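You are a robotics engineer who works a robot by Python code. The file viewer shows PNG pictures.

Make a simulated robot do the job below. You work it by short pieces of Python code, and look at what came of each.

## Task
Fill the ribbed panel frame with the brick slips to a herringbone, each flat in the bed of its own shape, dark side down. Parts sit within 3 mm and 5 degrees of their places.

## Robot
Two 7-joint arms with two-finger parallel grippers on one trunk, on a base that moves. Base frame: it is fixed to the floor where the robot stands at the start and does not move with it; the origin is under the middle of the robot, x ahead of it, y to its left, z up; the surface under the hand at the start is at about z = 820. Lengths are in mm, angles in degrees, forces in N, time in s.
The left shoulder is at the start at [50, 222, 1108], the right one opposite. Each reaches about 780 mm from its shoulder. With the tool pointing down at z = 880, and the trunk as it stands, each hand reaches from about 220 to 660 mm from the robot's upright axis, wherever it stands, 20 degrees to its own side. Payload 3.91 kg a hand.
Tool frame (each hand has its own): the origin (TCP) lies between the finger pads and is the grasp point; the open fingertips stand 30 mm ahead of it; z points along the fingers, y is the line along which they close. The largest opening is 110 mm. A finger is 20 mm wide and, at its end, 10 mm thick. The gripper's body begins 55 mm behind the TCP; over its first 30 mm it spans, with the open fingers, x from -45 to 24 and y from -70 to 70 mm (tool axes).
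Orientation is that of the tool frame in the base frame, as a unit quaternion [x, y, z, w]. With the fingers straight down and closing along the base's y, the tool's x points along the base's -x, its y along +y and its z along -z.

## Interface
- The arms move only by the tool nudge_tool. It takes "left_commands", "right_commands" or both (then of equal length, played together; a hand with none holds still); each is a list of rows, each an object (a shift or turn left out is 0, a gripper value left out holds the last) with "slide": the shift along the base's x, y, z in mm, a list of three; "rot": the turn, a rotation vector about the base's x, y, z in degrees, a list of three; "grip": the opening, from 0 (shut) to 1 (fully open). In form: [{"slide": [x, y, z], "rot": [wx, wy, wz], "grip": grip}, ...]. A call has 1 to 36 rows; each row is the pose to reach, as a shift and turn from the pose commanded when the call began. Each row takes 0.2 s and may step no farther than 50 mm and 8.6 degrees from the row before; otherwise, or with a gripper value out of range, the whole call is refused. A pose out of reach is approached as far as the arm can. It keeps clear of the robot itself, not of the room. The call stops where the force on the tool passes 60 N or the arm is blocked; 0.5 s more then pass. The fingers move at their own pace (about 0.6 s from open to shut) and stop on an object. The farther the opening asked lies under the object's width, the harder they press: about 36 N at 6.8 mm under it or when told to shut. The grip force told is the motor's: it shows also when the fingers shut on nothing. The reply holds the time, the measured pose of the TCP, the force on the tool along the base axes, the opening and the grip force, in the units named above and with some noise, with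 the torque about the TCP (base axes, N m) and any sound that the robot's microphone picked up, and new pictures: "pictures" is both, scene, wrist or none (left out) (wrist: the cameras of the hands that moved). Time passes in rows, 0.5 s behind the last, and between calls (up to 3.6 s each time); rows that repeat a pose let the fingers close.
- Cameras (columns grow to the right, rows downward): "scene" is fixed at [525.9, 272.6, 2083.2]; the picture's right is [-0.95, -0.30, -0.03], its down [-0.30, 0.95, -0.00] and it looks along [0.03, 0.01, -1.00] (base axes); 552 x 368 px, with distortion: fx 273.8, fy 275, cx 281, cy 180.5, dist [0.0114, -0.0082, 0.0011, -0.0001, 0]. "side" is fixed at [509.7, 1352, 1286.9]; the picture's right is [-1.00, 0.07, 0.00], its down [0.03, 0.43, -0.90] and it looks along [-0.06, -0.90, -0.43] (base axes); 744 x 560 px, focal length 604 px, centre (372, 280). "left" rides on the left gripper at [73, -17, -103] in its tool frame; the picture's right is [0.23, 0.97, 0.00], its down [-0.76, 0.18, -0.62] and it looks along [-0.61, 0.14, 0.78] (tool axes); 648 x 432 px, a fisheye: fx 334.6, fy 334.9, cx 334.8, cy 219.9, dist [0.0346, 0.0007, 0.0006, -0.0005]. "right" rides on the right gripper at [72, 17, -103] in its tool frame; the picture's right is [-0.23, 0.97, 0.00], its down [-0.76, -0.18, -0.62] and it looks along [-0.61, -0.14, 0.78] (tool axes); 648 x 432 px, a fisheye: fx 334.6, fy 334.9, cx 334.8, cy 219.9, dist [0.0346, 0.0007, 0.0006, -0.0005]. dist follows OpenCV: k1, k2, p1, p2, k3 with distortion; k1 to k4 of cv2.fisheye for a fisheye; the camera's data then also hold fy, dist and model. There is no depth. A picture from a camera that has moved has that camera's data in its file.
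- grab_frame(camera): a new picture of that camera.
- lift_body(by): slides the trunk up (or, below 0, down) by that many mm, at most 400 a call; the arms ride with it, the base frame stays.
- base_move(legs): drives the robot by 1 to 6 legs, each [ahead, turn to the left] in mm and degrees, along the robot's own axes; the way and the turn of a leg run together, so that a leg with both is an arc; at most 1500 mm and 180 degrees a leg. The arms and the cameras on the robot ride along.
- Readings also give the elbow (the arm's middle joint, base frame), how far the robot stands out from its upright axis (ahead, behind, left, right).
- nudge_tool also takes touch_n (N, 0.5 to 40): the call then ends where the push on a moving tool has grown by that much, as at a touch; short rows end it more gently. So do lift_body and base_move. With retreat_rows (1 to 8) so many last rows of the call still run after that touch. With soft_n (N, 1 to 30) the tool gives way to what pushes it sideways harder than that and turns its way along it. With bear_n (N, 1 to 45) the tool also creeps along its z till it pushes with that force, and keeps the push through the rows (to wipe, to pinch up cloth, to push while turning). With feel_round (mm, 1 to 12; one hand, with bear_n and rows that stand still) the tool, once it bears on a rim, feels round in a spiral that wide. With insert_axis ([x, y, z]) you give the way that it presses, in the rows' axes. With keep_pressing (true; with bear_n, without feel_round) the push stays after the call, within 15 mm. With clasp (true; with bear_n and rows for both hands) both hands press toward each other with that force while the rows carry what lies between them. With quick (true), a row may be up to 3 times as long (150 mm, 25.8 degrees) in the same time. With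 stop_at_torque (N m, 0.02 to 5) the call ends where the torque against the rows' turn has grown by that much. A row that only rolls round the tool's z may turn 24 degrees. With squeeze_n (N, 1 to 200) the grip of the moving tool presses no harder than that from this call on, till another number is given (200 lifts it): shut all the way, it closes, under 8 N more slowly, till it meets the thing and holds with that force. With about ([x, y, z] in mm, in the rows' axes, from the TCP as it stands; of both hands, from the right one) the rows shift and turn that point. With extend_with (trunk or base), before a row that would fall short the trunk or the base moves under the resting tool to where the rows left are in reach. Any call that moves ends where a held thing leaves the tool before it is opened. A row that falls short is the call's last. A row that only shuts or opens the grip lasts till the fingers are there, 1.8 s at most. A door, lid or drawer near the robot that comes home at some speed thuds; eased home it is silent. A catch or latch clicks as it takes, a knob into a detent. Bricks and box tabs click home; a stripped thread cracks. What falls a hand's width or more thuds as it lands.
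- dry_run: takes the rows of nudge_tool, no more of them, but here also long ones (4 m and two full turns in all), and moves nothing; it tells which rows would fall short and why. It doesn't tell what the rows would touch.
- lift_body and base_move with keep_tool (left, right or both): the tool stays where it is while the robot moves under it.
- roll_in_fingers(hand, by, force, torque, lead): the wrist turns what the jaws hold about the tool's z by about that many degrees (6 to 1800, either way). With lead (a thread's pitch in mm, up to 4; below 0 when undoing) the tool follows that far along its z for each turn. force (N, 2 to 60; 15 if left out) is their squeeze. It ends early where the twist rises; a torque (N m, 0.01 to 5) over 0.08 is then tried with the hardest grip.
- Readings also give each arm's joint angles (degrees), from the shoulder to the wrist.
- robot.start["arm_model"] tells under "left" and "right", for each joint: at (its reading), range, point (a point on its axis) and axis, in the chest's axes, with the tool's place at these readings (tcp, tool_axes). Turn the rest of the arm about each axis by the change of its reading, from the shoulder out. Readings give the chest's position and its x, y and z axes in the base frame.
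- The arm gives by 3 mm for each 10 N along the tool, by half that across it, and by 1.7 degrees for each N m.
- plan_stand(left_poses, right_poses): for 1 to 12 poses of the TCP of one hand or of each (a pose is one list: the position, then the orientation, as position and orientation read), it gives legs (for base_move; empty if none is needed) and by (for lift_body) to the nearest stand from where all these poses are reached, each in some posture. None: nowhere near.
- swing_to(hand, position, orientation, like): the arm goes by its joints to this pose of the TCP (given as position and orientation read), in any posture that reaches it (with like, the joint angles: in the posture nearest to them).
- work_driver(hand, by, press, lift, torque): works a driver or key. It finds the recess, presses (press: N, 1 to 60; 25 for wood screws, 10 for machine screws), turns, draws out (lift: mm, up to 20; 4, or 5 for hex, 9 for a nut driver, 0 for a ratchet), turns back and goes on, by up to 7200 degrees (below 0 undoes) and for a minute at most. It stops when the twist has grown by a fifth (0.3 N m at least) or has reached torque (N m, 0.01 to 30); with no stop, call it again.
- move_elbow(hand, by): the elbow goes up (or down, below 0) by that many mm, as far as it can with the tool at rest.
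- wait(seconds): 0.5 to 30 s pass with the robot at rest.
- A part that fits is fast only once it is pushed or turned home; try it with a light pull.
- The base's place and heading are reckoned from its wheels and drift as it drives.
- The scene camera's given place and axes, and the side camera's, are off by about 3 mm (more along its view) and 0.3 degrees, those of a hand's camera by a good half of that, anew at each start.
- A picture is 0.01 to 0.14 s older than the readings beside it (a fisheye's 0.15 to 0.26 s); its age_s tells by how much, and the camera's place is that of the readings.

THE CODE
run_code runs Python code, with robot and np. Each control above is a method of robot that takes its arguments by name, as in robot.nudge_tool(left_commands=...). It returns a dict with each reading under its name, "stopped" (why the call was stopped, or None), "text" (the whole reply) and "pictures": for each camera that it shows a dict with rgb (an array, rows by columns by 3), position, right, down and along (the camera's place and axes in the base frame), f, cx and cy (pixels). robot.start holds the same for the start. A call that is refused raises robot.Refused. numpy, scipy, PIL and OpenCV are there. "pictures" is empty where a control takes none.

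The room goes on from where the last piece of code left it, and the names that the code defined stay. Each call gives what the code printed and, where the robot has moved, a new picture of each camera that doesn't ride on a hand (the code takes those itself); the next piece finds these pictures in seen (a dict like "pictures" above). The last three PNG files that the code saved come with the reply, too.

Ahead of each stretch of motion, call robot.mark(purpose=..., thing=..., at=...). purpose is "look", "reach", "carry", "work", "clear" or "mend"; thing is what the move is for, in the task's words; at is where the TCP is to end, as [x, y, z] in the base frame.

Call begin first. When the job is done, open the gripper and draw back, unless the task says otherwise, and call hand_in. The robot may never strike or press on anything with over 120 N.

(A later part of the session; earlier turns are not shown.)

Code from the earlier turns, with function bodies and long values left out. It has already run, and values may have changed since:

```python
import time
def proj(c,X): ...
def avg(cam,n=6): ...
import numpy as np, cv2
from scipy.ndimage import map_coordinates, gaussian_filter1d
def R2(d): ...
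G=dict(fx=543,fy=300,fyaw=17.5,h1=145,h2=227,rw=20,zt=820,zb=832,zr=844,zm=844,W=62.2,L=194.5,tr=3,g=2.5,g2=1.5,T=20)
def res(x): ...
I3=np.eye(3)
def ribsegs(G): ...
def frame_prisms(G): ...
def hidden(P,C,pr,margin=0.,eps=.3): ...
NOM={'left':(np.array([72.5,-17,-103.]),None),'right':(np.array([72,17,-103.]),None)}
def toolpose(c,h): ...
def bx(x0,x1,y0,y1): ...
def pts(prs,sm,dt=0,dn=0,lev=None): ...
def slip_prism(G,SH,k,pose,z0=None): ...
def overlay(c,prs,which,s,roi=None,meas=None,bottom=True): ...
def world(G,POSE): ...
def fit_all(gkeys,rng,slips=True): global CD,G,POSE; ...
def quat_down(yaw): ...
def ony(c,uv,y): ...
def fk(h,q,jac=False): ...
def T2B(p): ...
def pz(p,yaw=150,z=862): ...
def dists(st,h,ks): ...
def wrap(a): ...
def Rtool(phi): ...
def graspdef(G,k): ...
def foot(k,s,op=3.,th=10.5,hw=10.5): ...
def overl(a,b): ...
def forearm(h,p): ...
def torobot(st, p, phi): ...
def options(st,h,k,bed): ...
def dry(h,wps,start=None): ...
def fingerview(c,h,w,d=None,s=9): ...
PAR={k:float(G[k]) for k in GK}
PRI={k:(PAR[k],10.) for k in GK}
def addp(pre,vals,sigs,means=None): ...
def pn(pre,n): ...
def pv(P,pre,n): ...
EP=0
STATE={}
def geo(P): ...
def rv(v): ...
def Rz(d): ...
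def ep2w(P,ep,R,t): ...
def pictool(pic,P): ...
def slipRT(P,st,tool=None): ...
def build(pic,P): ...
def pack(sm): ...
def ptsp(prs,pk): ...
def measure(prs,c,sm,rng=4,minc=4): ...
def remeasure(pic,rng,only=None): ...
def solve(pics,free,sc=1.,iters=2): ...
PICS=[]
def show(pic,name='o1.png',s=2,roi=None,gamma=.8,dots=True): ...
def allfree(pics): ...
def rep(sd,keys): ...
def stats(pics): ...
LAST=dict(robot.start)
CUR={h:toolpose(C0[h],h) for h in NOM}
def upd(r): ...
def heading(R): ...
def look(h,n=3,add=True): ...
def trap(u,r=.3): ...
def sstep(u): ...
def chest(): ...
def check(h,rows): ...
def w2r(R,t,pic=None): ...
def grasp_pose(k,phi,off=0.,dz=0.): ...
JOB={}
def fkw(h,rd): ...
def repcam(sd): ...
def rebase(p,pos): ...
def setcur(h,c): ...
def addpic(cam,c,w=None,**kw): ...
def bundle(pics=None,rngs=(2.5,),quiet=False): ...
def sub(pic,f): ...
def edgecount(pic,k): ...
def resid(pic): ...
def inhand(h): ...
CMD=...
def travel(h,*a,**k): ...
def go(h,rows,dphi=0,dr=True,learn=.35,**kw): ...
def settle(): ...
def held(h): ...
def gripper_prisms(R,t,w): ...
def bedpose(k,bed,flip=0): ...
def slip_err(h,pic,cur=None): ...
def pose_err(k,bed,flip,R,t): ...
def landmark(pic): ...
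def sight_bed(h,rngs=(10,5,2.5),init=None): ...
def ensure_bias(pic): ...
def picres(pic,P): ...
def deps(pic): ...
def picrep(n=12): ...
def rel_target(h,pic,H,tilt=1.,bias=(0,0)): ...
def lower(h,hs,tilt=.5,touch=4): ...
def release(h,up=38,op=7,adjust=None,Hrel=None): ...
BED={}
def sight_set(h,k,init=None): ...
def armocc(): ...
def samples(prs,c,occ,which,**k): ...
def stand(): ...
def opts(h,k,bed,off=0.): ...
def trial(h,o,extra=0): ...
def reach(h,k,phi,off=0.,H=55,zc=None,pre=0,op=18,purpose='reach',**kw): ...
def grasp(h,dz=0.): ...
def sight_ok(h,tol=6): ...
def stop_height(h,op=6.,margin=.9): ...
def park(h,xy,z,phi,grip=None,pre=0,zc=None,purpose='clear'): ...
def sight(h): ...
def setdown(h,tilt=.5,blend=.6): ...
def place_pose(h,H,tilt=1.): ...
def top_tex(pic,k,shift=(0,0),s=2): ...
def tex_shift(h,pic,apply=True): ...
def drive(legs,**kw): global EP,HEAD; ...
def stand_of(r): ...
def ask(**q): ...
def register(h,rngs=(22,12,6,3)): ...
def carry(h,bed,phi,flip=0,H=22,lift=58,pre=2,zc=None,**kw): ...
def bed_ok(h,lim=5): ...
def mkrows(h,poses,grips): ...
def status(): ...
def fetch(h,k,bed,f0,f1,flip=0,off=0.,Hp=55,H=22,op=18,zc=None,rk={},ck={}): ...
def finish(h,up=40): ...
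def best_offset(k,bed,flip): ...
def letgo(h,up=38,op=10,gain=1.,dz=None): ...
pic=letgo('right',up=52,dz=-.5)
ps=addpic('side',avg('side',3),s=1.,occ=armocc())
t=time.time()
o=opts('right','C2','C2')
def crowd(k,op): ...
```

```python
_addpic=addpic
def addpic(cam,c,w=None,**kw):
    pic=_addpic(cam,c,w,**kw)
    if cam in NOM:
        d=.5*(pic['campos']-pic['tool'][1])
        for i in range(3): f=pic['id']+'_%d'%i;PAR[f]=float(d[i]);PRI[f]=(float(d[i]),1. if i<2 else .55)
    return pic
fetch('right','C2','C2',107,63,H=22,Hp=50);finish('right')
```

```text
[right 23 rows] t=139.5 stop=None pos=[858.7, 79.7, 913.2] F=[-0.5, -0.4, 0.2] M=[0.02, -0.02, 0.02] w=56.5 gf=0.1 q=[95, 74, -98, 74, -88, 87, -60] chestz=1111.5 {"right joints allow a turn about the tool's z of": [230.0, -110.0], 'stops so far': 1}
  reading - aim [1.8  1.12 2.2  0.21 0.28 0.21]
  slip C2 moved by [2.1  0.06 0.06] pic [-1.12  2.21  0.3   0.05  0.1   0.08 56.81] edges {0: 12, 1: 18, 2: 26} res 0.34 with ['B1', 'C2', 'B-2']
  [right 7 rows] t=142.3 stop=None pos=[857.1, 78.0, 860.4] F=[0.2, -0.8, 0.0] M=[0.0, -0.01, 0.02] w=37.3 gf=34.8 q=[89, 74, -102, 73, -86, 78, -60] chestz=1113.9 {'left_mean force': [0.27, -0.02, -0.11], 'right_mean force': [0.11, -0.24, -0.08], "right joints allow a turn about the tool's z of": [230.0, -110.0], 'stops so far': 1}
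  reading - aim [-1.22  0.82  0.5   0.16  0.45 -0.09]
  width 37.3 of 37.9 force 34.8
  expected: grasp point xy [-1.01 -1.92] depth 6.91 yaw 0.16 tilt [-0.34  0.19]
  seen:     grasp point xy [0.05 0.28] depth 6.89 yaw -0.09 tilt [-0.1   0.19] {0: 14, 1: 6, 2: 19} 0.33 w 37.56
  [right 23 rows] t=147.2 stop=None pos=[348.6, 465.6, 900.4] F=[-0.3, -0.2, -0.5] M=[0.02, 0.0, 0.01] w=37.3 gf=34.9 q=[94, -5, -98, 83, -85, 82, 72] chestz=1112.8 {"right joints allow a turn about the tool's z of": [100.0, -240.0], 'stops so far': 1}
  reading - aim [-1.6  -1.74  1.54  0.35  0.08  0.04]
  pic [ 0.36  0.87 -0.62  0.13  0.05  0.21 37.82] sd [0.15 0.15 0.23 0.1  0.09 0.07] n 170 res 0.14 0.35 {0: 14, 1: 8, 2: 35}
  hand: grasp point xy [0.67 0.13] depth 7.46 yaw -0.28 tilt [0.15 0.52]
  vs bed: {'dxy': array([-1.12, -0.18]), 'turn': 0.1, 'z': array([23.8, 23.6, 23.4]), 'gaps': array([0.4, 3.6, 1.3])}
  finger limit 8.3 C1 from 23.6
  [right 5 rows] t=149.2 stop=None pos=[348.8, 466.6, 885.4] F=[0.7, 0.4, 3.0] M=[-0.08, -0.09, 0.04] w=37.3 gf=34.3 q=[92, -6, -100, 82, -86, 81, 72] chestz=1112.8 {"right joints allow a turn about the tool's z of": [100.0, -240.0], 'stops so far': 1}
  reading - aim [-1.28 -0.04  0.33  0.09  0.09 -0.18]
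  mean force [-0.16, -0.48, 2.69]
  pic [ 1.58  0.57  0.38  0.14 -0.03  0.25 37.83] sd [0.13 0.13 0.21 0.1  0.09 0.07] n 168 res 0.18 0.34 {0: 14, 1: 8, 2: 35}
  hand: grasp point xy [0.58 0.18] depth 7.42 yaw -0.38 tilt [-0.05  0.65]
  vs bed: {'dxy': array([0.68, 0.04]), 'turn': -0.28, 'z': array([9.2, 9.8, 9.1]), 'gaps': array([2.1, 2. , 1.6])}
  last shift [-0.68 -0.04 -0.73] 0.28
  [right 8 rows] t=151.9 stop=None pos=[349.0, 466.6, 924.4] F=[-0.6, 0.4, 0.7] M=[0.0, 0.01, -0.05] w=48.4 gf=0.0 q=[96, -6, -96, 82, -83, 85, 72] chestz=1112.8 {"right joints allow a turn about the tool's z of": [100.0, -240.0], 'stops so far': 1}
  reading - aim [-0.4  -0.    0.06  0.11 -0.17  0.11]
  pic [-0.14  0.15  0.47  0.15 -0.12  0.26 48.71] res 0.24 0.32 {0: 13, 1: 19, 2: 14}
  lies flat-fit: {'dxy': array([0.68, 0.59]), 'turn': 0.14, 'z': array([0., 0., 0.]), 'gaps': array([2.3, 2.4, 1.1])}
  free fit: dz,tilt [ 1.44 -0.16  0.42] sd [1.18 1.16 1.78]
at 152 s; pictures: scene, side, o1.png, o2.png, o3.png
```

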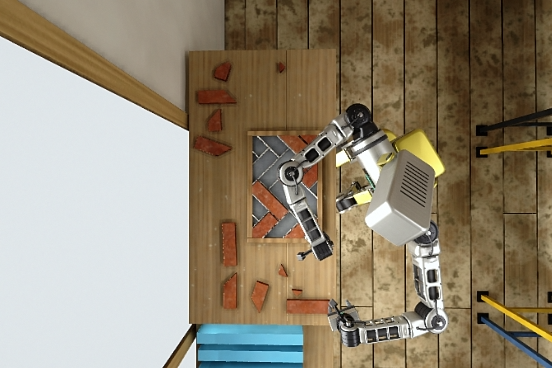

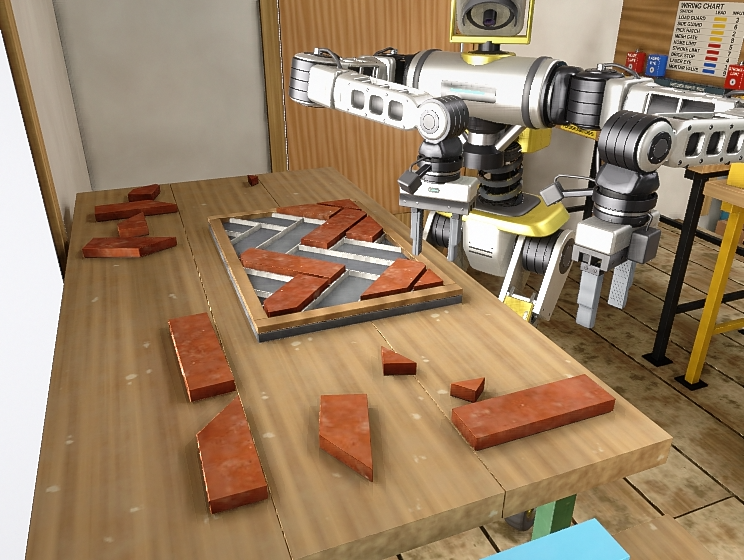

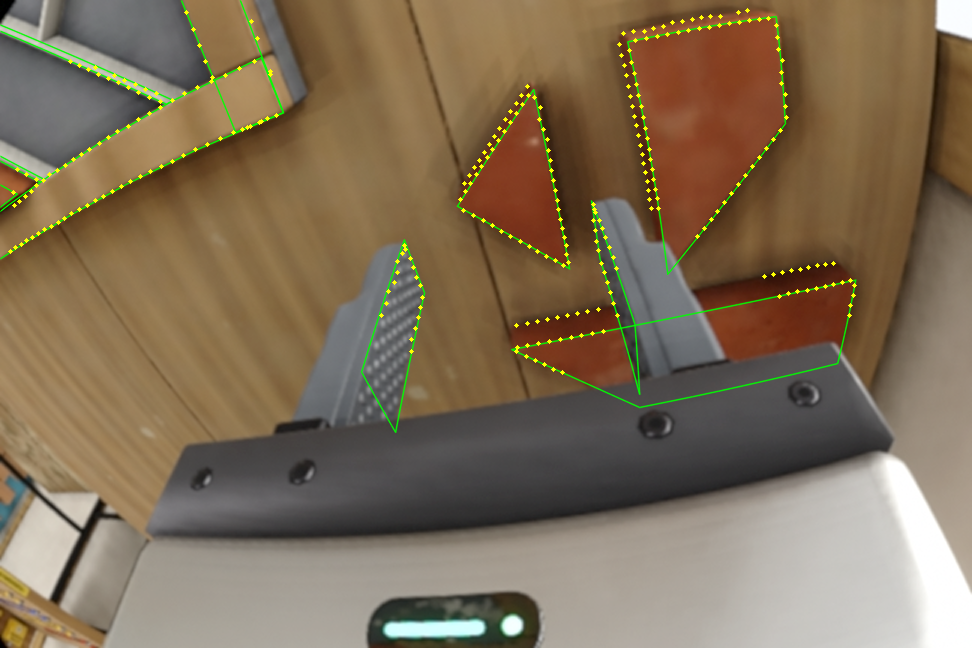

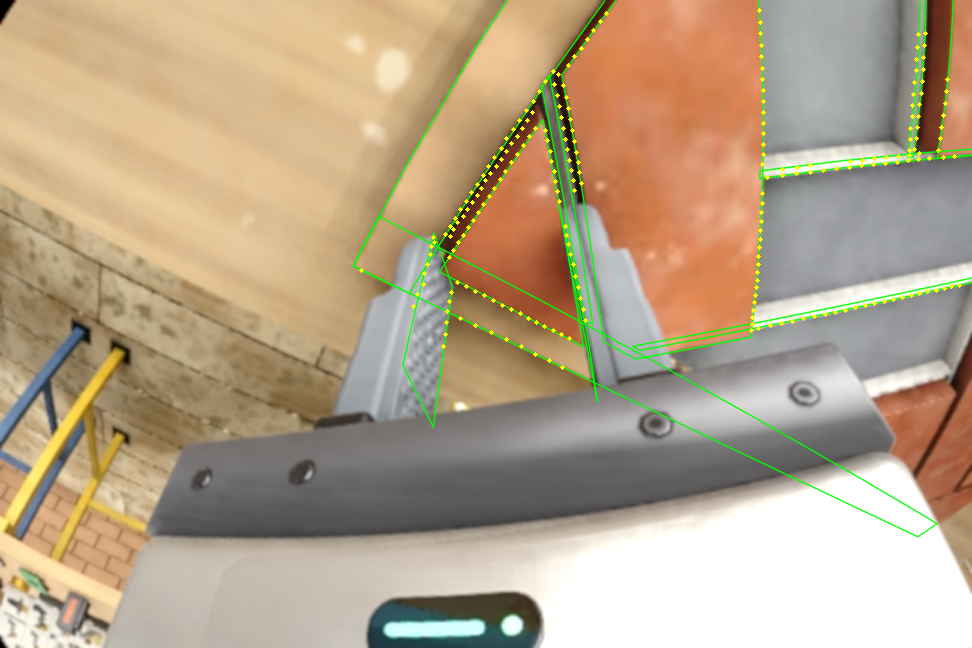

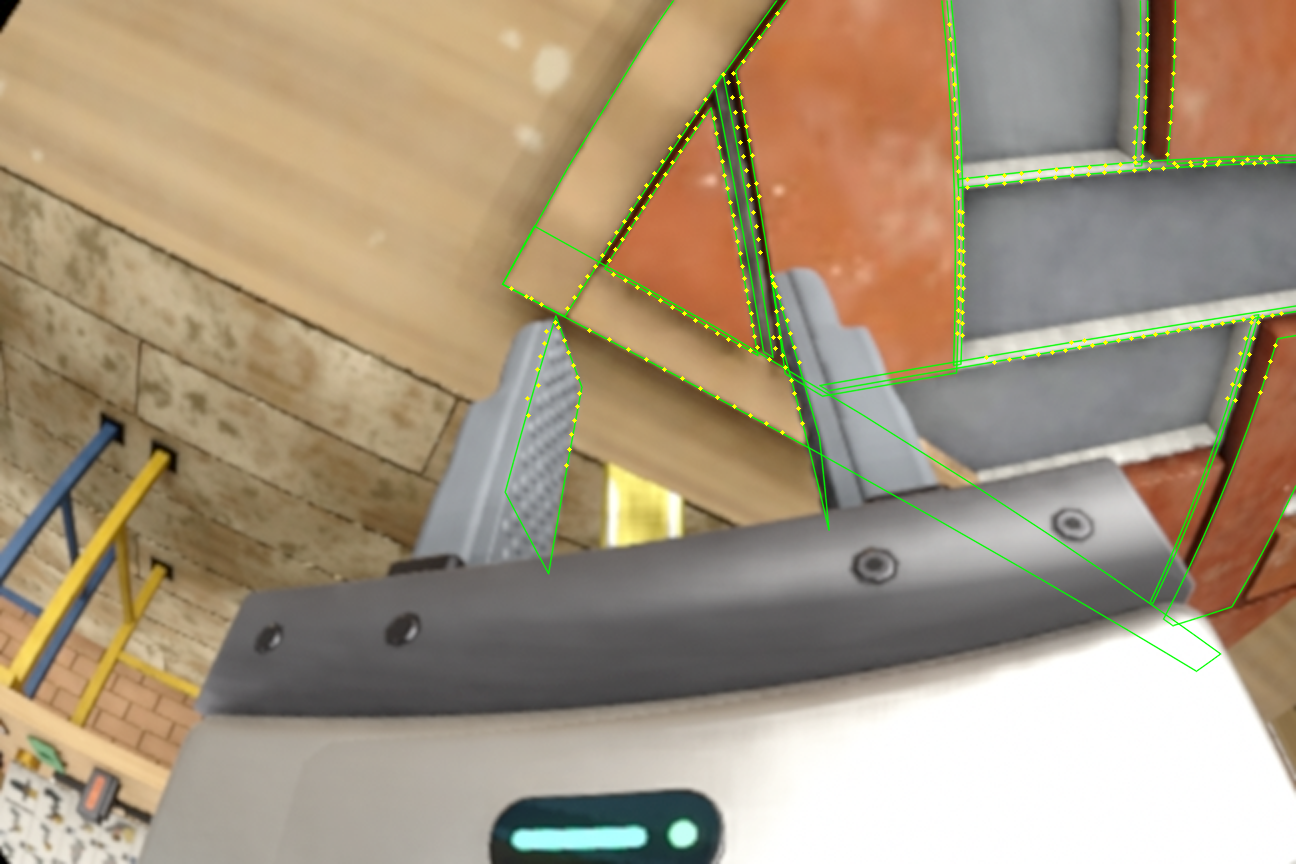

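```python
_sh=stop_height
def stop_height(h,op=6.,margin=.9): return _sh(h,op,margin+1.9)
DEPTH=5.9
def setdown(h,tilt=.5,blend=.6):
    J=JOB[h];Hs,why=stop_height(h);pic=J['bpic'];H0=float(np.mean(slip_err(h,pic,CUR[h])['z']));print('  finger limit',round(Hs,1),why,'from',round(H0,1))
    e=max(Hs,1.2)+.8;J['Hs']=Hs;n=max(4,int(np.ceil((H0-e)/3.6))+1)
    hs=[H0+(e-H0)*x for x in trap(np.arange(1,n+1)/n,.3)]
    keep=CUR[h];R,t=keep;CUR[h]=(R,np.r_[t[:2]+(1-blend)*(CMD[h][1]-t)[:2],t[2]])
    r=lower(h,hs,tilt,touch=5);CUR[h]=keep
    settle();print('  mean force',LAST[h+'_mean force'],LAST[h+'_moment'])
    return sight_bed(h,rngs=(5,2.5),init=J['bpic'])
park('right',(380,-470),945,60)
o=opts('left','B0','B0');print(trial('left',o[2]))
fetch('left','B0','B0',18,-27,flip=1,Hp=68,H=23)
```

```text
[right 19 rows] t=156.4 stop=None pos=[780.9, 77.3, 944.8] F=[-0.2, 0.8, 0.3] M=[0.01, 0.0, -0.02] w=48.4 gf=0.1 q=[100, 85, -96, 98, -88, 94, -47] chestz=1111.6 {"right joints allow a turn about the tool's z of": [210.0, -120.0], 'stops so far': 1}
  reading - aim [ 0.91  0.93 -0.2   0.11  0.35 -0.  ]
left B0 -> B0 dist [537, 461] robot frame [array([564., 377.]), array([399., -80.])] now -53
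    flip 0 phi 18 -> -207  roll -26 -> -180  total 295
    flip 0 phi 198 -> -27  roll 154 -> 0  total 475
    flip 1 phi 18 -> -27  roll -26 -> 0  total 115
    flip 1 phi 198 -> -207  roll 154 -> -180  total 655
(19, 'every row is in reach')
  [left 13 rows] t=159.3 stop=None pos=[278.0, 783.8, 930.9] F=[-0.1, -0.2, 0.2] M=[-0.01, -0.01, 0.01] w=74.4 gf=0.0 q=[88, 44, -84, 56, -94, 93, -19] chestz=1111.6 {"left joints allow a turn about the tool's z of": [150.0, -190.0], 'stops so far': 1}
  reading - aim [-0.11 -0.98  1.2   0.04 -0.23 -0.2 ]
  slip B0 moved by [ 0.04 -0.3  -0.22] pic [ 0.03 -0.25  0.05 -0.08  0.01  0.03 74.6 ] edges {0: 38, 2: 35, 3: 10} res 0.1 with ['B2', 'B0', 'C-2']
  [left 7 rows] t=162.0 stop=None pos=[277.9, 785.6, 861.5] F=[0.8, -0.1, 0.2] M=[0.05, 0.03, 0.01] w=56.6 gf=36.5 q=[82, 43, -86, 54, -94, 84, -20] chestz=1113.6 {'left_mean force': [-0.08, -0.11, -0.04], 'right_mean force': [-0.04, -0.03, -0.19], "left joints allow a turn about the tool's z of": [150.0, -190.0], 'stops so far': 1}
  reading - aim [-0.97  0.52  0.26 -0.05 -0.22 -0.11]
  width 56.6 of 56.6 force 36.5
  expected: grasp point xy [ 0.46 -1.21] depth 6.04 yaw 0.13 tilt [0.08 0.12]
  seen:     grasp point xy [ 0.42 -0.09] depth 6.40 yaw 0.24 tilt [-0.02 -0.  ] {0: 31, 2: 21} 0.09 w 56.75
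  [left 18 rows] t=166.1 stop=None pos=[502.8, 352.2, 899.1] F=[0.5, -0.7, -4.1] M=[-0.01, -0.01, 0.0] w=56.6 gf=36.5 q=[86, 0, -90, 84, -94, 90, 8] chestz=1111.6 {"left joints allow a turn about the tool's z of": [180.0, -160.0], 'stops so far': 1}
  reading - aim [-0.89 -2.54 -1.26  0.03  0.11 -0.22]
  pic [ 1.26 -0.47  0.25  0.13  0.06 -0.01 57.09] sd [0.11 0.1  0.09 0.05 0.09 0.02] n 383 res 0.44 0.07 {0: 19, 2: 22}
  hand: grasp point xy [0.47 0.01] depth 6.38 yaw 0.21 tilt [-0.02  0.16]
  vs bed: {'dxy': array([ 0.16, -2.64]), 'turn': -0.25, 'z': array([22.4, 20.6, 20.5, 22.3]), 'gaps': array([4.6, 4. , 0.1, 1.3])}
  texture: shift -0.27 match 0.93
  hand: grasp point xy [0.2  0.01] depth 6.38 yaw 0.21 tilt [-0.02  0.16] {'dxy': array([-0.08, -2.52]), 'turn': -0.25, 'z': array([22.4, 20.6, 20.5, 22.3]), 'gaps': array([4.6, 3.7, 0.1, 1.6])}
at 167 s; pictures: scene, side, o1.png, o2.png
```

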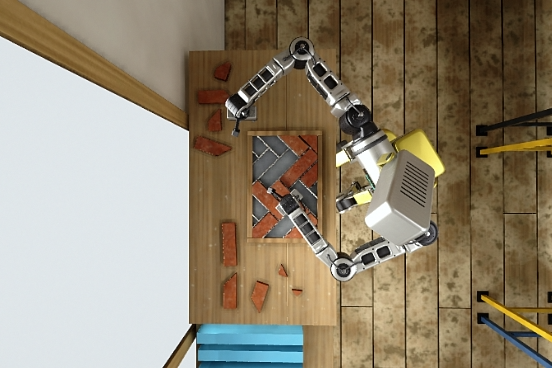

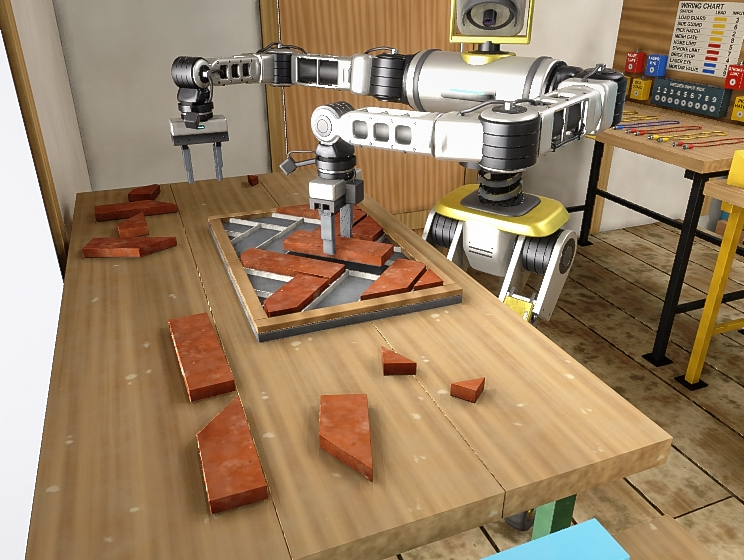

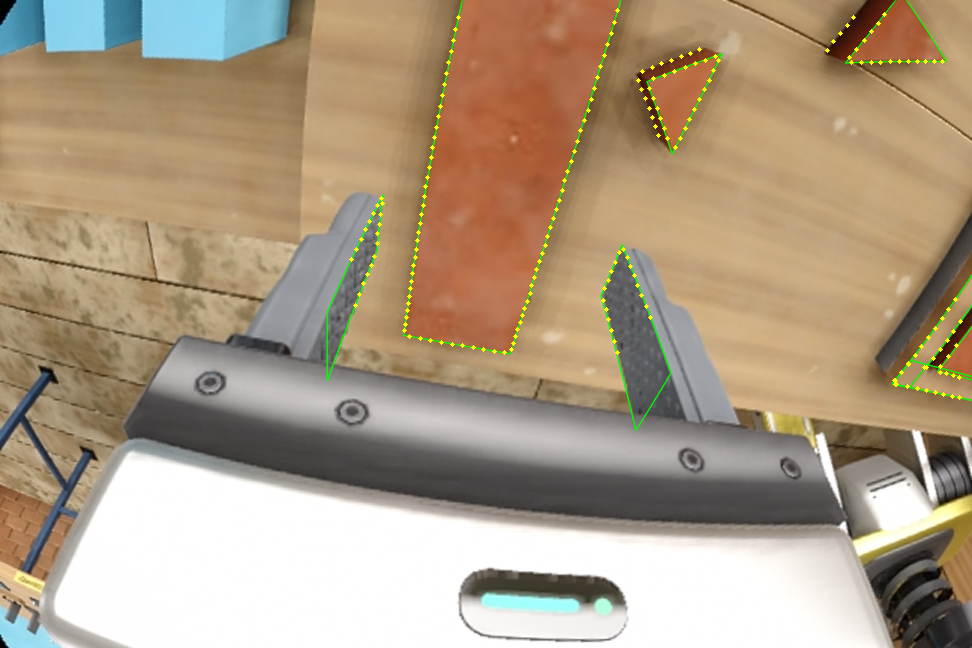

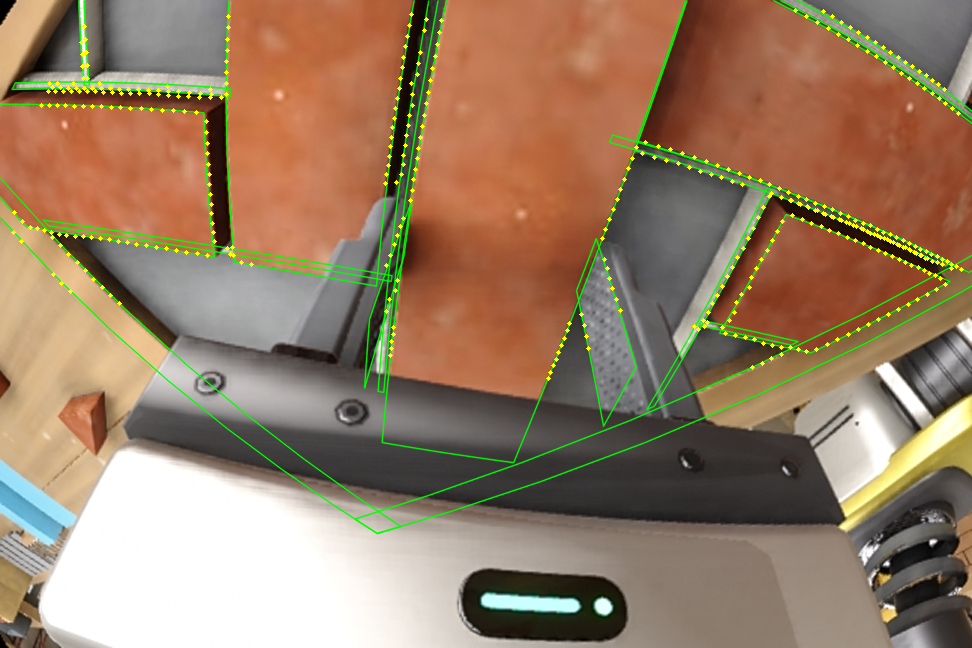

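```python
def solve_soft(o,free,pic,sc,skip=None):
    ks=[n for n in {s[0] for s in o['M'][0]} if n in pic['state'] and pic['state'][n][0]=='bed' and n!=skip]
    fr=[f for n in ks for f in pn(pic['state'][n][1],3)];old={f:PRI[f] for f in fr};val={f:PAR[f] for f in fr}
    for f in fr: PRI[f]=(PAR[f],.45 if f[-1]!='2' else .2)
    sd=solve([o],free+fr+pn(pic['id']+'b',2),sc=sc);PRI.update(old)
    return sd,val
def refit_bed(h,pic,rngs):
    k=JOB[h]['k'];lm=landmark(pic);ensure_bias(pic);val={}
    for rng in rngs:
        PAR.update(val);remeasure(pic,rng);o=sub(pic,lambda n:lm(n) or n==k or n[:3]=='pad')
        sd,val=solve_soft(o,pn(pic['id'],7)+pn(STATE[k][1],6),pic,max(1,rng/3))
    print('  pic',pv(PAR,pic['id'],7).round(2),'sd',np.round([sd[f] for f in pn(pic['id'],6)],2),'n',len(sub(pic,lm)['M'][0]),'res',resid(sub(pic,lm)),resid(sub(pic,lambda n:n==k)),edgecount(pic,k))
    print('  hand:',inhand(h));print('  vs bed:',slip_err(h,pic))
def sight_bed(h,rngs=(10,5,2.5),init=None):
    pic=look(h);JOB[h]['bpic']=pic
    if init is not None:
        for i in range(6): PAR[pic['id']+'_%d'%i]=PAR[init['id']+'_%d'%i]
    for i in range(2): PRI[pic['id']+'_%d'%i]=(PRI[pic['id']+'_%d'%i][0],2.)
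    refit_bed(h,pic,rngs);return pic
refit_bed('left',JOB['left']['bpic'],(3,2.5))
finish('left',up=52)
```

```text
pic [ 1.21 -0.51  0.21  0.16  0.06  0.04 57.09] sd [0.13 0.14 0.12 0.06 0.1  0.03] n 382 res 0.28 0.07 {0: 19, 2: 22}
  hand: grasp point xy [0.2  0.02] depth 6.43 yaw 0.21 tilt [-0.03  0.17]
  vs bed: {'dxy': array([-0.13, -2.54]), 'turn': -0.2, 'z': array([22.4, 20.6, 20.5, 22.4]), 'gaps': array([4.7, 3.7, 0.1, 1.6])}
  finger limit 9.2 B-1 from 21.5
  [left 5 rows] t=167.9 stop=None pos=[502.6, 355.8, 889.1] F=[0.0, 0.3, -4.0] M=[-0.01, 0.02, 0.03] w=56.6 gf=35.8 q=[85, 1, -91, 84, -95, 88, 8] chestz=1111.6 {"left joints allow a turn about the tool's z of": [180.0, -160.0], 'stops so far': 1}
  reading - aim [-0.37 -0.13  0.62 -0.17  0.03 -0.38]
  mean force [0.09, -0.1, -4.18] [0.0, 0.01, 0.0]
  pic [ 0.89  0.26  0.14  0.06  0.09 -0.07 57.06] sd [0.12 0.13 0.12 0.06 0.1  0.03] n 384 res 0.23 0.1 {0: 20, 2: 21}
  hand: grasp point xy [0.08 0.09] depth 6.70 yaw 0.42 tilt [-0.08 -0.23]
  vs bed: {'dxy': array([-0.31,  1.57]), 'turn': 0.0, 'z': array([11.4, 13.1, 13. , 11.3]), 'gaps': array([1.5, 1.8, 4. , 3.8])}
  last shift [ 0.3  -1.57 -2.41] 0
  [left 8 rows] t=170.6 stop=None pos=[501.9, 353.4, 938.4] F=[0.0, 0.4, -0.4] M=[0.02, 0.0, 0.0] w=66.8 gf=0.2 q=[90, 1, -87, 85, -90, 93, 8] chestz=1111.6 {"left joints allow a turn about the tool's z of": [180.0, -160.0], 'stops so far': 1}
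  reading - aim [-1.37 -0.96  0.33 -0.17  0.03 -0.38]
  pic [ 1.29  0.57  0.83  0.01  0.01 -0.02 67.06] res 0.41 0.26 {0: 39, 2: 36, 3: 1}
  lies flat-fit: {'dxy': array([-1.8 ,  0.83]), 'turn': -0.26, 'z': array([0., 0., 0., 0.]), 'gaps': array([2.4, 0.7, 2.3, 4.6])}
  free fit: dz,tilt [ 1.13 -0.24 -0.12] sd [0.64 1.74 0.99]
at 171 s; pictures: scene, side, o2.png, o3.png
```

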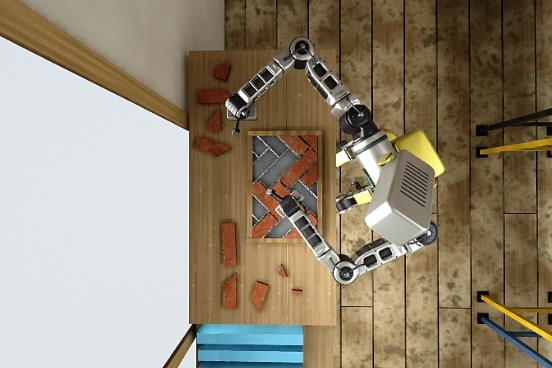

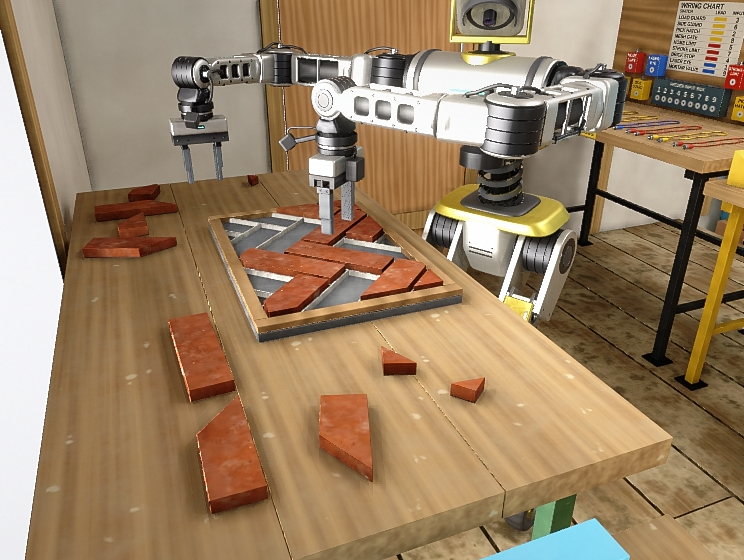

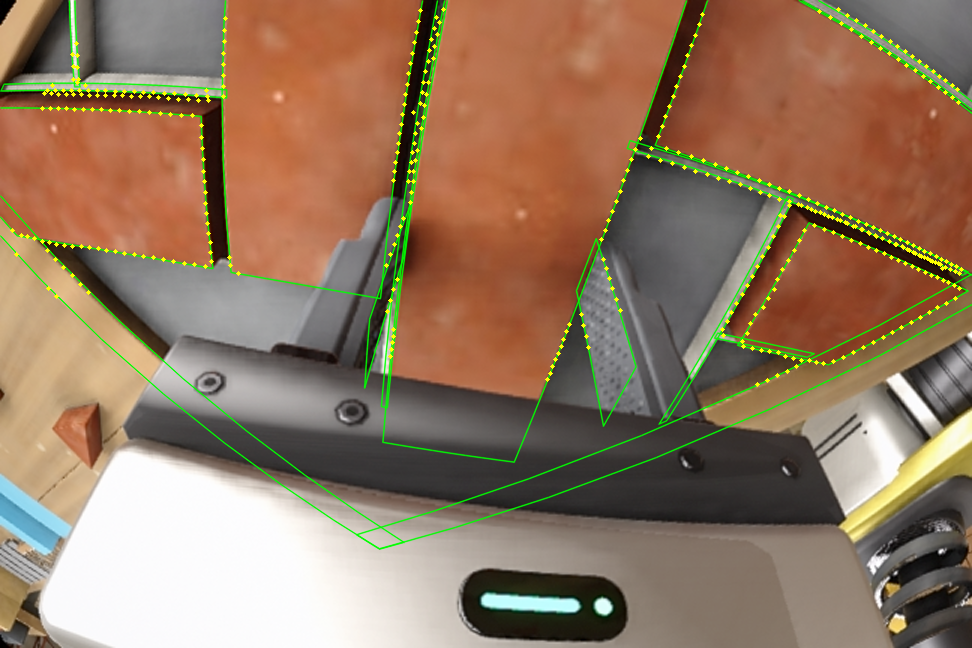

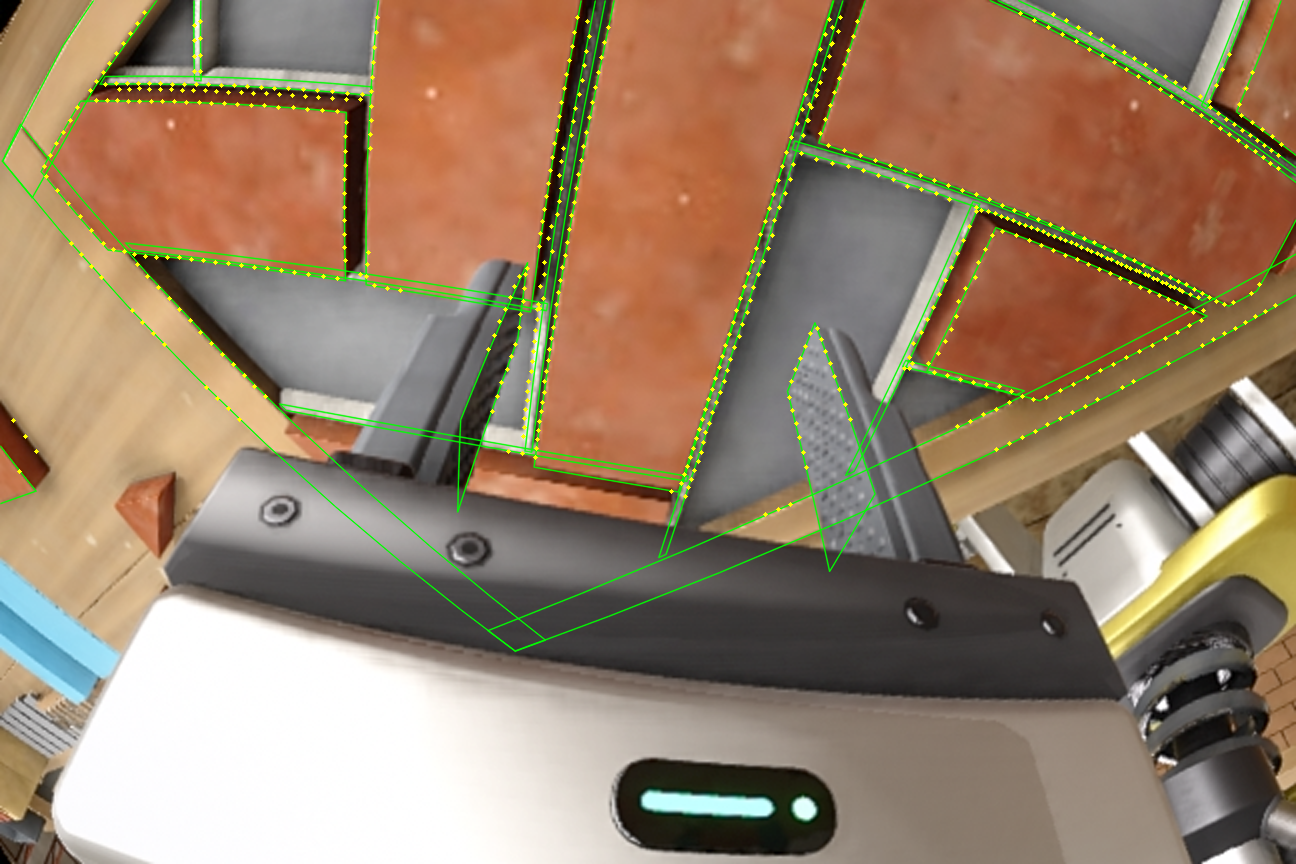

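```python
_measure=measure
def measure(prs,c,sm,rng=4,minc=4):
    a=_measure(prs,c,sm,rng,minc);got=set(a[0]);rest=[s for s in sm if s[0][0] in'ABCD' and s[4]=='sil' and s not in got]
    if not rest: return a
    uv=proj(c,pts(prs,rest));d=proj(c,pts(prs,rest,dt=.5))-uv;d/=np.linalg.norm(d,axis=1)[:,None];n=np.c_[d[:,1],-d[:,0]]
    n*=np.sign((n*(proj(c,pts(prs,rest,dn=.5))-uv)).sum(1))[:,None];st=.25;rg=np.ceil(min(rng,5)*4)/4;ss=np.arange(-rg-3,rg+3.01,st);al=np.arange(-3,3.1,1.)
    g=uv[:,None,None,:]+ss[None,:,None,None]*n[:,None,None,:]+al[None,None,:,None]*d[:,None,None,:]
    pr=map_coordinates(c['rgb'][...,0].astype(np.float32),[g[...,1],g[...,0]],order=1,mode='nearest').mean(2);sc=-gaussian_filter1d(pr,.7/st,axis=1,order=1)/st
    keep=[];off=[]
    for j in range(len(rest)):
        v=sc[j]*(np.abs(ss)<=rg);k=int(np.argmax(v))
        if v[k]<7 or sc[j,k-1]>v[k] or sc[j,k+1]>v[k] or pr[j,k+8]>.8*pr[j,k-8]: continue
        keep.append(j);off.append(ss[k]+st*.5*(sc[j,k-1]-sc[j,k+1])/(sc[j,k-1]-2*sc[j,k]+sc[j,k+1]-1e-9))
    if not keep: return a
    keep=np.array(keep);off=np.array(off)
    return a[0]+[rest[j] for j in keep],np.r_[a[1],uv[keep]+n[keep]*off[:,None]],np.r_[a[2],n[keep]],np.r_[a[3],np.full(len(keep),.7)]
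def fullarm():
    o=armocc()
    for h in NOM:
        A=np.array(LAST['chest axes']).T;p=[ep2w(PAR,EP,I3,A@x+LAST['chest position'])[1] for x in fk(h,LAST[h+'_joint angles'])[2]]
        for a,b in((p[1],p[3]),(p[3],p[5])):
            u=(b-a)/np.linalg.norm(b-a);v=np.cross(u,[0,0,1]);v/=np.linalg.norm(v);o.append((bx(-65,65,-65,65),-65,np.linalg.norm(b-a)+65,np.c_[v,np.cross(u,v),u],a))
    return o
def seat(pics,ks):
    for k in ks:
        key=STATE[k][1];keep={f:PAR[f] for f in pn(key,6)}
        for f,s in zip(pn(key,6)[3:],(4,2,2)): PRI[f]=(0,s)
        sd=solve([sub(p,lambda n:n==k) for p in pics if p['state'][k][0]=='bed'],pn(key,6))
        e=pose_err(k,*BED[k],*slipRT(PAR,STATE[k]));print(k,'dz,tilt',pv(PAR,key,6)[3:].round(2),'sd',np.round([sd[f] for f in pn(key,6)],2),'off',e['dxy'],'corners z',e['z'])
        for f in pn(key,6)[3:]: PRI[f]=(0,1e-3)
        PAR.update(keep)
ps=addpic('side',avg('side',3),s=1.,occ=fullarm())
sd=bundle(rngs=(3,));status();seat([p for p in PICS if not p.get('skip')],list(BED))
show(ps,'o2.png',5.5,(195,190,475,350),dots=False)
```

```text
{'fx': (538.47, 0.33), 'fy': (303.28, 0.33), 'fyaw': (17.7, 0.04), 'h1': (147.2, 0.1), 'h2': (229.67, 0.15), 'rw': (21.61, 0.03), 'zt': (819.68, 0.24), 'zb': (835.78, 0.23), 'zr': (842.57, 0.23), 'zm': (845.11, 0.23), 'W': (64.94, 0.04), 'L': (201.72, 0.13), 'tr': (2.84, 0.04), 'g': (4.15, 0.02), 'g2': (1.5, 0.05), 'T': (17.85, 0.08), 'o1': (75.17, 0.06), 'o2': (12.04, 0.04)}
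scene [ 0.76  0.96  3.97 -0.07  0.21  0.06] [2.54, 2.28, 1.28, 0.1, 0.12, 0.06]
side [ 2.14  2.14 -2.52 -0.13  0.08  0.05] [0.89, 0.4, 0.87, 0.02, 0.04, 0.02]
left [ 1.01  0.69 -3.18 -0.26  0.12 -0.01] [0.12, 0.19, 0.2, 0.05, 0.05, 0.05]
right [-0.59 -0.22 -0.38 -0.06  0.12 -0.14] [0.1, 0.16, 0.18, 0.04, 0.04, 0.04]
D-1 in D0 off 0.8 [-0.73 -0.33] turn 0.04 gaps [3.3 2.2 2.1 1.4]
A2 in A2 off 0.4 [0.22 0.39] turn -0.3 gaps [2.1 2.7 1.5 2.5]
B0 in B0 off 1.2 [-1.09  0.42] turn -0.24 gaps [2.5 1.5 2.2 3.8]
C2 in C2 off 0.9 [0.64 0.59] turn 0.06 gaps [2.3 2.4 1.1]
C1 in C1 off 0.5 [0.03 0.54] turn -0.16 gaps [2.4 1.6 3.2 2.7 1. ]
C-1 in C-1 off 1.0 [-0.94 -0.38] turn 0.05 gaps [2.  1.9 3.3 2.5 1.5]
B-1 in B-1 off 1.1 [-0.96  0.43] turn -0.01 gaps [2.8 1.7 2.7 3.8 2.3]
D1 in D1 off 1.4 [ 0.73 -1.19] turn 0.23 gaps [3.2 1.6 0. ]
A1 in A1 off 0.3 [-0.28 -0.04] turn -0.38 gaps [2.7 1.9 0.8 2.4 2.3]
A2 dz,tilt [ 0.06 -0.23 -0.26] sd [0.07 0.07 0.08 0.08 0.12 0.18] off [0.31 0.35] corners z [ 0.1 -0.2 -0.1  0.3]
D-1 dz,tilt [ 0.02  0.06 -0.09] sd [0.14 0.08 0.09 0.14 0.32 0.19] off [-0.7  -0.31] corners z [ 0.1  0.  -0.1 -0. ]
D1 dz,tilt [ 0.01 -0.17  0.19] sd [0.18 0.18 0.14 0.25 0.61 0.39] off [ 0.66 -1.23] corners z [-0.1  0.   0.2]
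B-1 dz,tilt [-0.04 -0.23  0.14] sd [0.12 0.07 0.04 0.09 0.15 0.09] off [-1.01  0.39] corners z [-0.2 -0.1  0.1  0.1 -0.1]
C-1 dz,tilt [-0.21 -0.09  0.02] sd [0.08 0.11 0.08 0.12 0.14 0.22] off [-0.98 -0.34] corners z [-0.3 -0.1 -0.1 -0.3 -0.3]
A1 dz,tilt [ 0.24 -0.02  0.1 ] sd [0.12 0.11 0.04 0.15 0.2  0.37] off [-0.26  0.02] corners z [0.1 0.2 0.4 0.4 0.3]
C1 dz,tilt [-0.1   0.01  0.06] sd [0.13 0.14 0.08 0.18 0.22 0.4 ] off [0.06 0.57] corners z [-0.1 -0.  -0.1 -0.1 -0.2]
C2 dz,tilt [-0.11 -0.26  0.42] sd [0.4  0.35 0.25 0.51 0.82 1.31] off [0.53 0.5 ] corners z [ 0.   0.1 -0.4]
B0 dz,tilt [ 0.42 -0.42  0.04] sd [0.41 0.23 0.08 0.26 0.56 0.35] off [-1.04  0.33] corners z [ 0.3  0.9  0.5 -0. ]
at 171 s; pictures: o2.png
```

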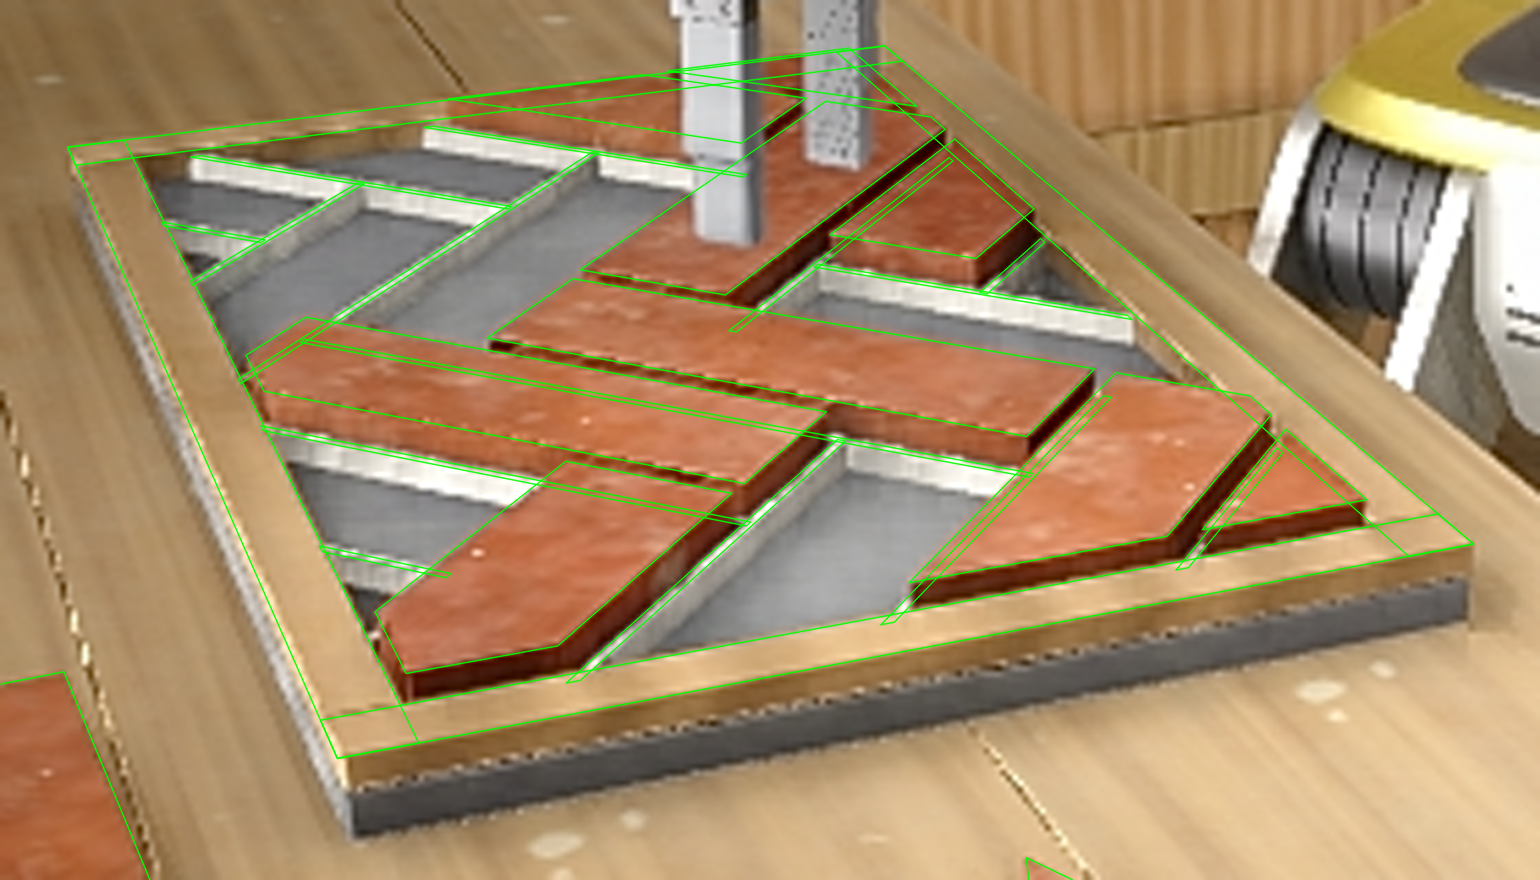

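```python
setdown.__defaults__=(.5,.4)
def sight_set(h,k,init=None):
    pic=look(h);lm=landmark(pic);key=STATE[k][1];ensure_bias(pic);val={}
    for i in range(2): PRI[pic['id']+'_%d'%i]=(PRI[pic['id']+'_%d'%i][0],2.)
    for rng in(7,4,2.5):
        PAR.update(val);remeasure(pic,rng);o=sub(pic,lambda n:lm(n) or n[:3]=='pad');sd,val=solve_soft(o,pn(pic['id'],7)+pn(key,3),pic,max(1,rng/3),skip=k)
    print('  pic',pv(PAR,pic['id'],7).round(2),'res',resid(sub(pic,lambda n:n[0]=='r')),resid(sub(pic,lambda n:n==k)),edgecount(pic,k))
    print('  lies flat-fit:',pose_err(k,*BED[k],*slipRT(PAR,STATE[k])));seat([pic],[k])
    return pic
o=opts('left','B2','B2');print(trial('left',o[0]))
fetch('left','B2','B2',-46,-72,H=22,Hp=48);finish('left')
```

```text
left B2 -> B2 dist [544, 367] robot frame [array([593., 185.]), array([279., -66.])] now -28
    flip 0 phi -46 -> -72  roll -70 -> -23  total 44
    flip 0 phi 134 -> 108  roll 110 -> 157  total 188
(19, 'every row is in reach')
  [left 11 rows] t=173.5 stop=None pos=[437.7, 678.7, 912.7] F=[0.2, 0.5, -0.2] M=[0.02, 0.02, 0.0] w=49.0 gf=0.1 q=[88, 21, -88, 50, -92, 90, -65] chestz=1111.6 {"left joints allow a turn about the tool's z of": [100.0, -230.0], 'stops so far': 1}
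  reading - aim [-1.73  2.99  3.08 -0.36  0.03  0.25]
  slip B2 moved by [-0.53  1.39 -0.36] pic [ 1.43 -1.04 -0.53 -0.14 -0.01 -0.01 49.3 ] edges {0: 10, 1: 15, 2: 22} res 0.28 with ['D0', 'C0', 'B2', 'C-2']
  [left 7 rows] t=176.3 stop=None pos=[439.6, 678.6, 861.5] F=[0.9, 0.4, -0.1] M=[0.02, 0.0, 0.0] w=30.4 gf=34.0 q=[83, 21, -89, 50, -94, 85, -66] chestz=1111.6 {'left_mean force': [0.27, 0.17, -0.07], 'right_mean force': [-0.05, -0.18, 0.13], "left joints allow a turn about the tool's z of": [100.0, -240.0], 'stops so far': 1}
  reading - aim [ 0.47  2.6   0.75  0.02 -0.21  0.04]
  width 30.4 of 31.3 force 34.0
  expected: grasp point xy [ 0.25 -1.72] depth 6.55 yaw 0.05 tilt [-0.05  0.13]
  seen:     grasp point xy [ 0.78 -0.43] depth 6.17 yaw 0.11 tilt [ 0.15 -0.  ] {0: 12, 1: 8, 2: 26} 0.46 w 30.62
  [left 16 rows] t=179.9 stop=None pos=[412.8, 275.6, 900.4] F=[0.0, -0.2, -0.6] M=[0.01, -0.02, 0.01] w=30.4 gf=34.0 q=[85, 3, -90, 110, -95, 91, -13] chestz=1111.6 {"left joints allow a turn about the tool's z of": [160.0, -190.0], 'stops so far': 1}
  reading - aim [-0.   -0.09  0.93  0.02 -0.16 -0.17]
  pic [ 1.09 -1.66 -0.12 -0.08  0.11  0.08 30.37] sd [0.14 0.2  0.2  0.09 0.09 0.08] n 263 res 0.14 0.22 {0: 12, 1: 8, 2: 19}
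  hand: grasp point xy [ 1.01 -0.25] depth 6.31 yaw 0.03 tilt [0.04 0.13]
  vs bed: {'dxy': array([ 1.31, -1.8 ]), 'turn': -0.18, 'z': array([23.1, 23. , 23. ]), 'gaps': array([3.6, 2.1, 0.7])}
  finger limit 9.1 A2 from 23.0
  [left 5 rows] t=181.7 stop=None pos=[412.1, 277.9, 886.4] F=[0.3, -0.1, -0.1] M=[0.0, 0.01, 0.02] w=30.4 gf=33.9 q=[84, 3, -92, 110, -97, 90, -13] chestz=1111.6 {"left joints allow a turn about the tool's z of": [160.0, -190.0], 'stops so far': 1}
  reading - aim [ 0.54  0.38 -0.24 -0.12 -0.33 -0.31]
  mean force [0.25, 0.37, -0.4] [0.01, -0.01, 0.01]
  pic [ 0.51 -2.53  0.96  0.02  0.04  0.07 30.48] sd [0.13 0.15 0.18 0.1  0.1  0.07] n 249 res 0.14 0.14 {0: 12, 1: 8, 2: 22}
  hand: grasp point xy [ 0.93 -0.29] depth 6.29 yaw -0.02 tilt [0.01 0.14]
  vs bed: {'dxy': array([-0.01, -0.32]), 'turn': -0.15, 'z': array([10.2, 10.1, 10.1]), 'gaps': array([2.9, 1.3, 2.6])}
  last shift [ 0.    0.   -0.74] 0
  [left 8 rows] t=184.4 stop=None pos=[412.8, 276.7, 926.5] F=[-0.5, 1.2, -0.7] M=[-0.05, 0.02, -0.03] w=41.3 gf=0.2 q=[88, 3, -87, 110, -91, 93, -13] chestz=1111.6 {"left joints allow a turn about the tool's z of": [160.0, -180.0], 'stops so far': 1}
  reading - aim [ 1.24 -0.82  0.6  -0.19  0.15 -0.31]
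  pic [-0.12 -1.42  1.44 -0.05  0.18  0.1  41.57] res 0.16 0.29 {0: 10, 1: 14, 2: 22}
  lies flat-fit: {'dxy': array([-0.32,  0.29]), 'turn': 0.92, 'z': array([0., 0., 0.]), 'gaps': array([2.4, 0.8, 2.7])}
B2 dz,tilt [ 2.69  0.36 -0.83] sd [0.49 0.72 0.46 1.28 1.56 1.35] off [ 0.43 -0.65] corners z [3.  2.5 2.5]
at 185 s; pictures: scene, side, o1.png, o2.png, o3.png
```

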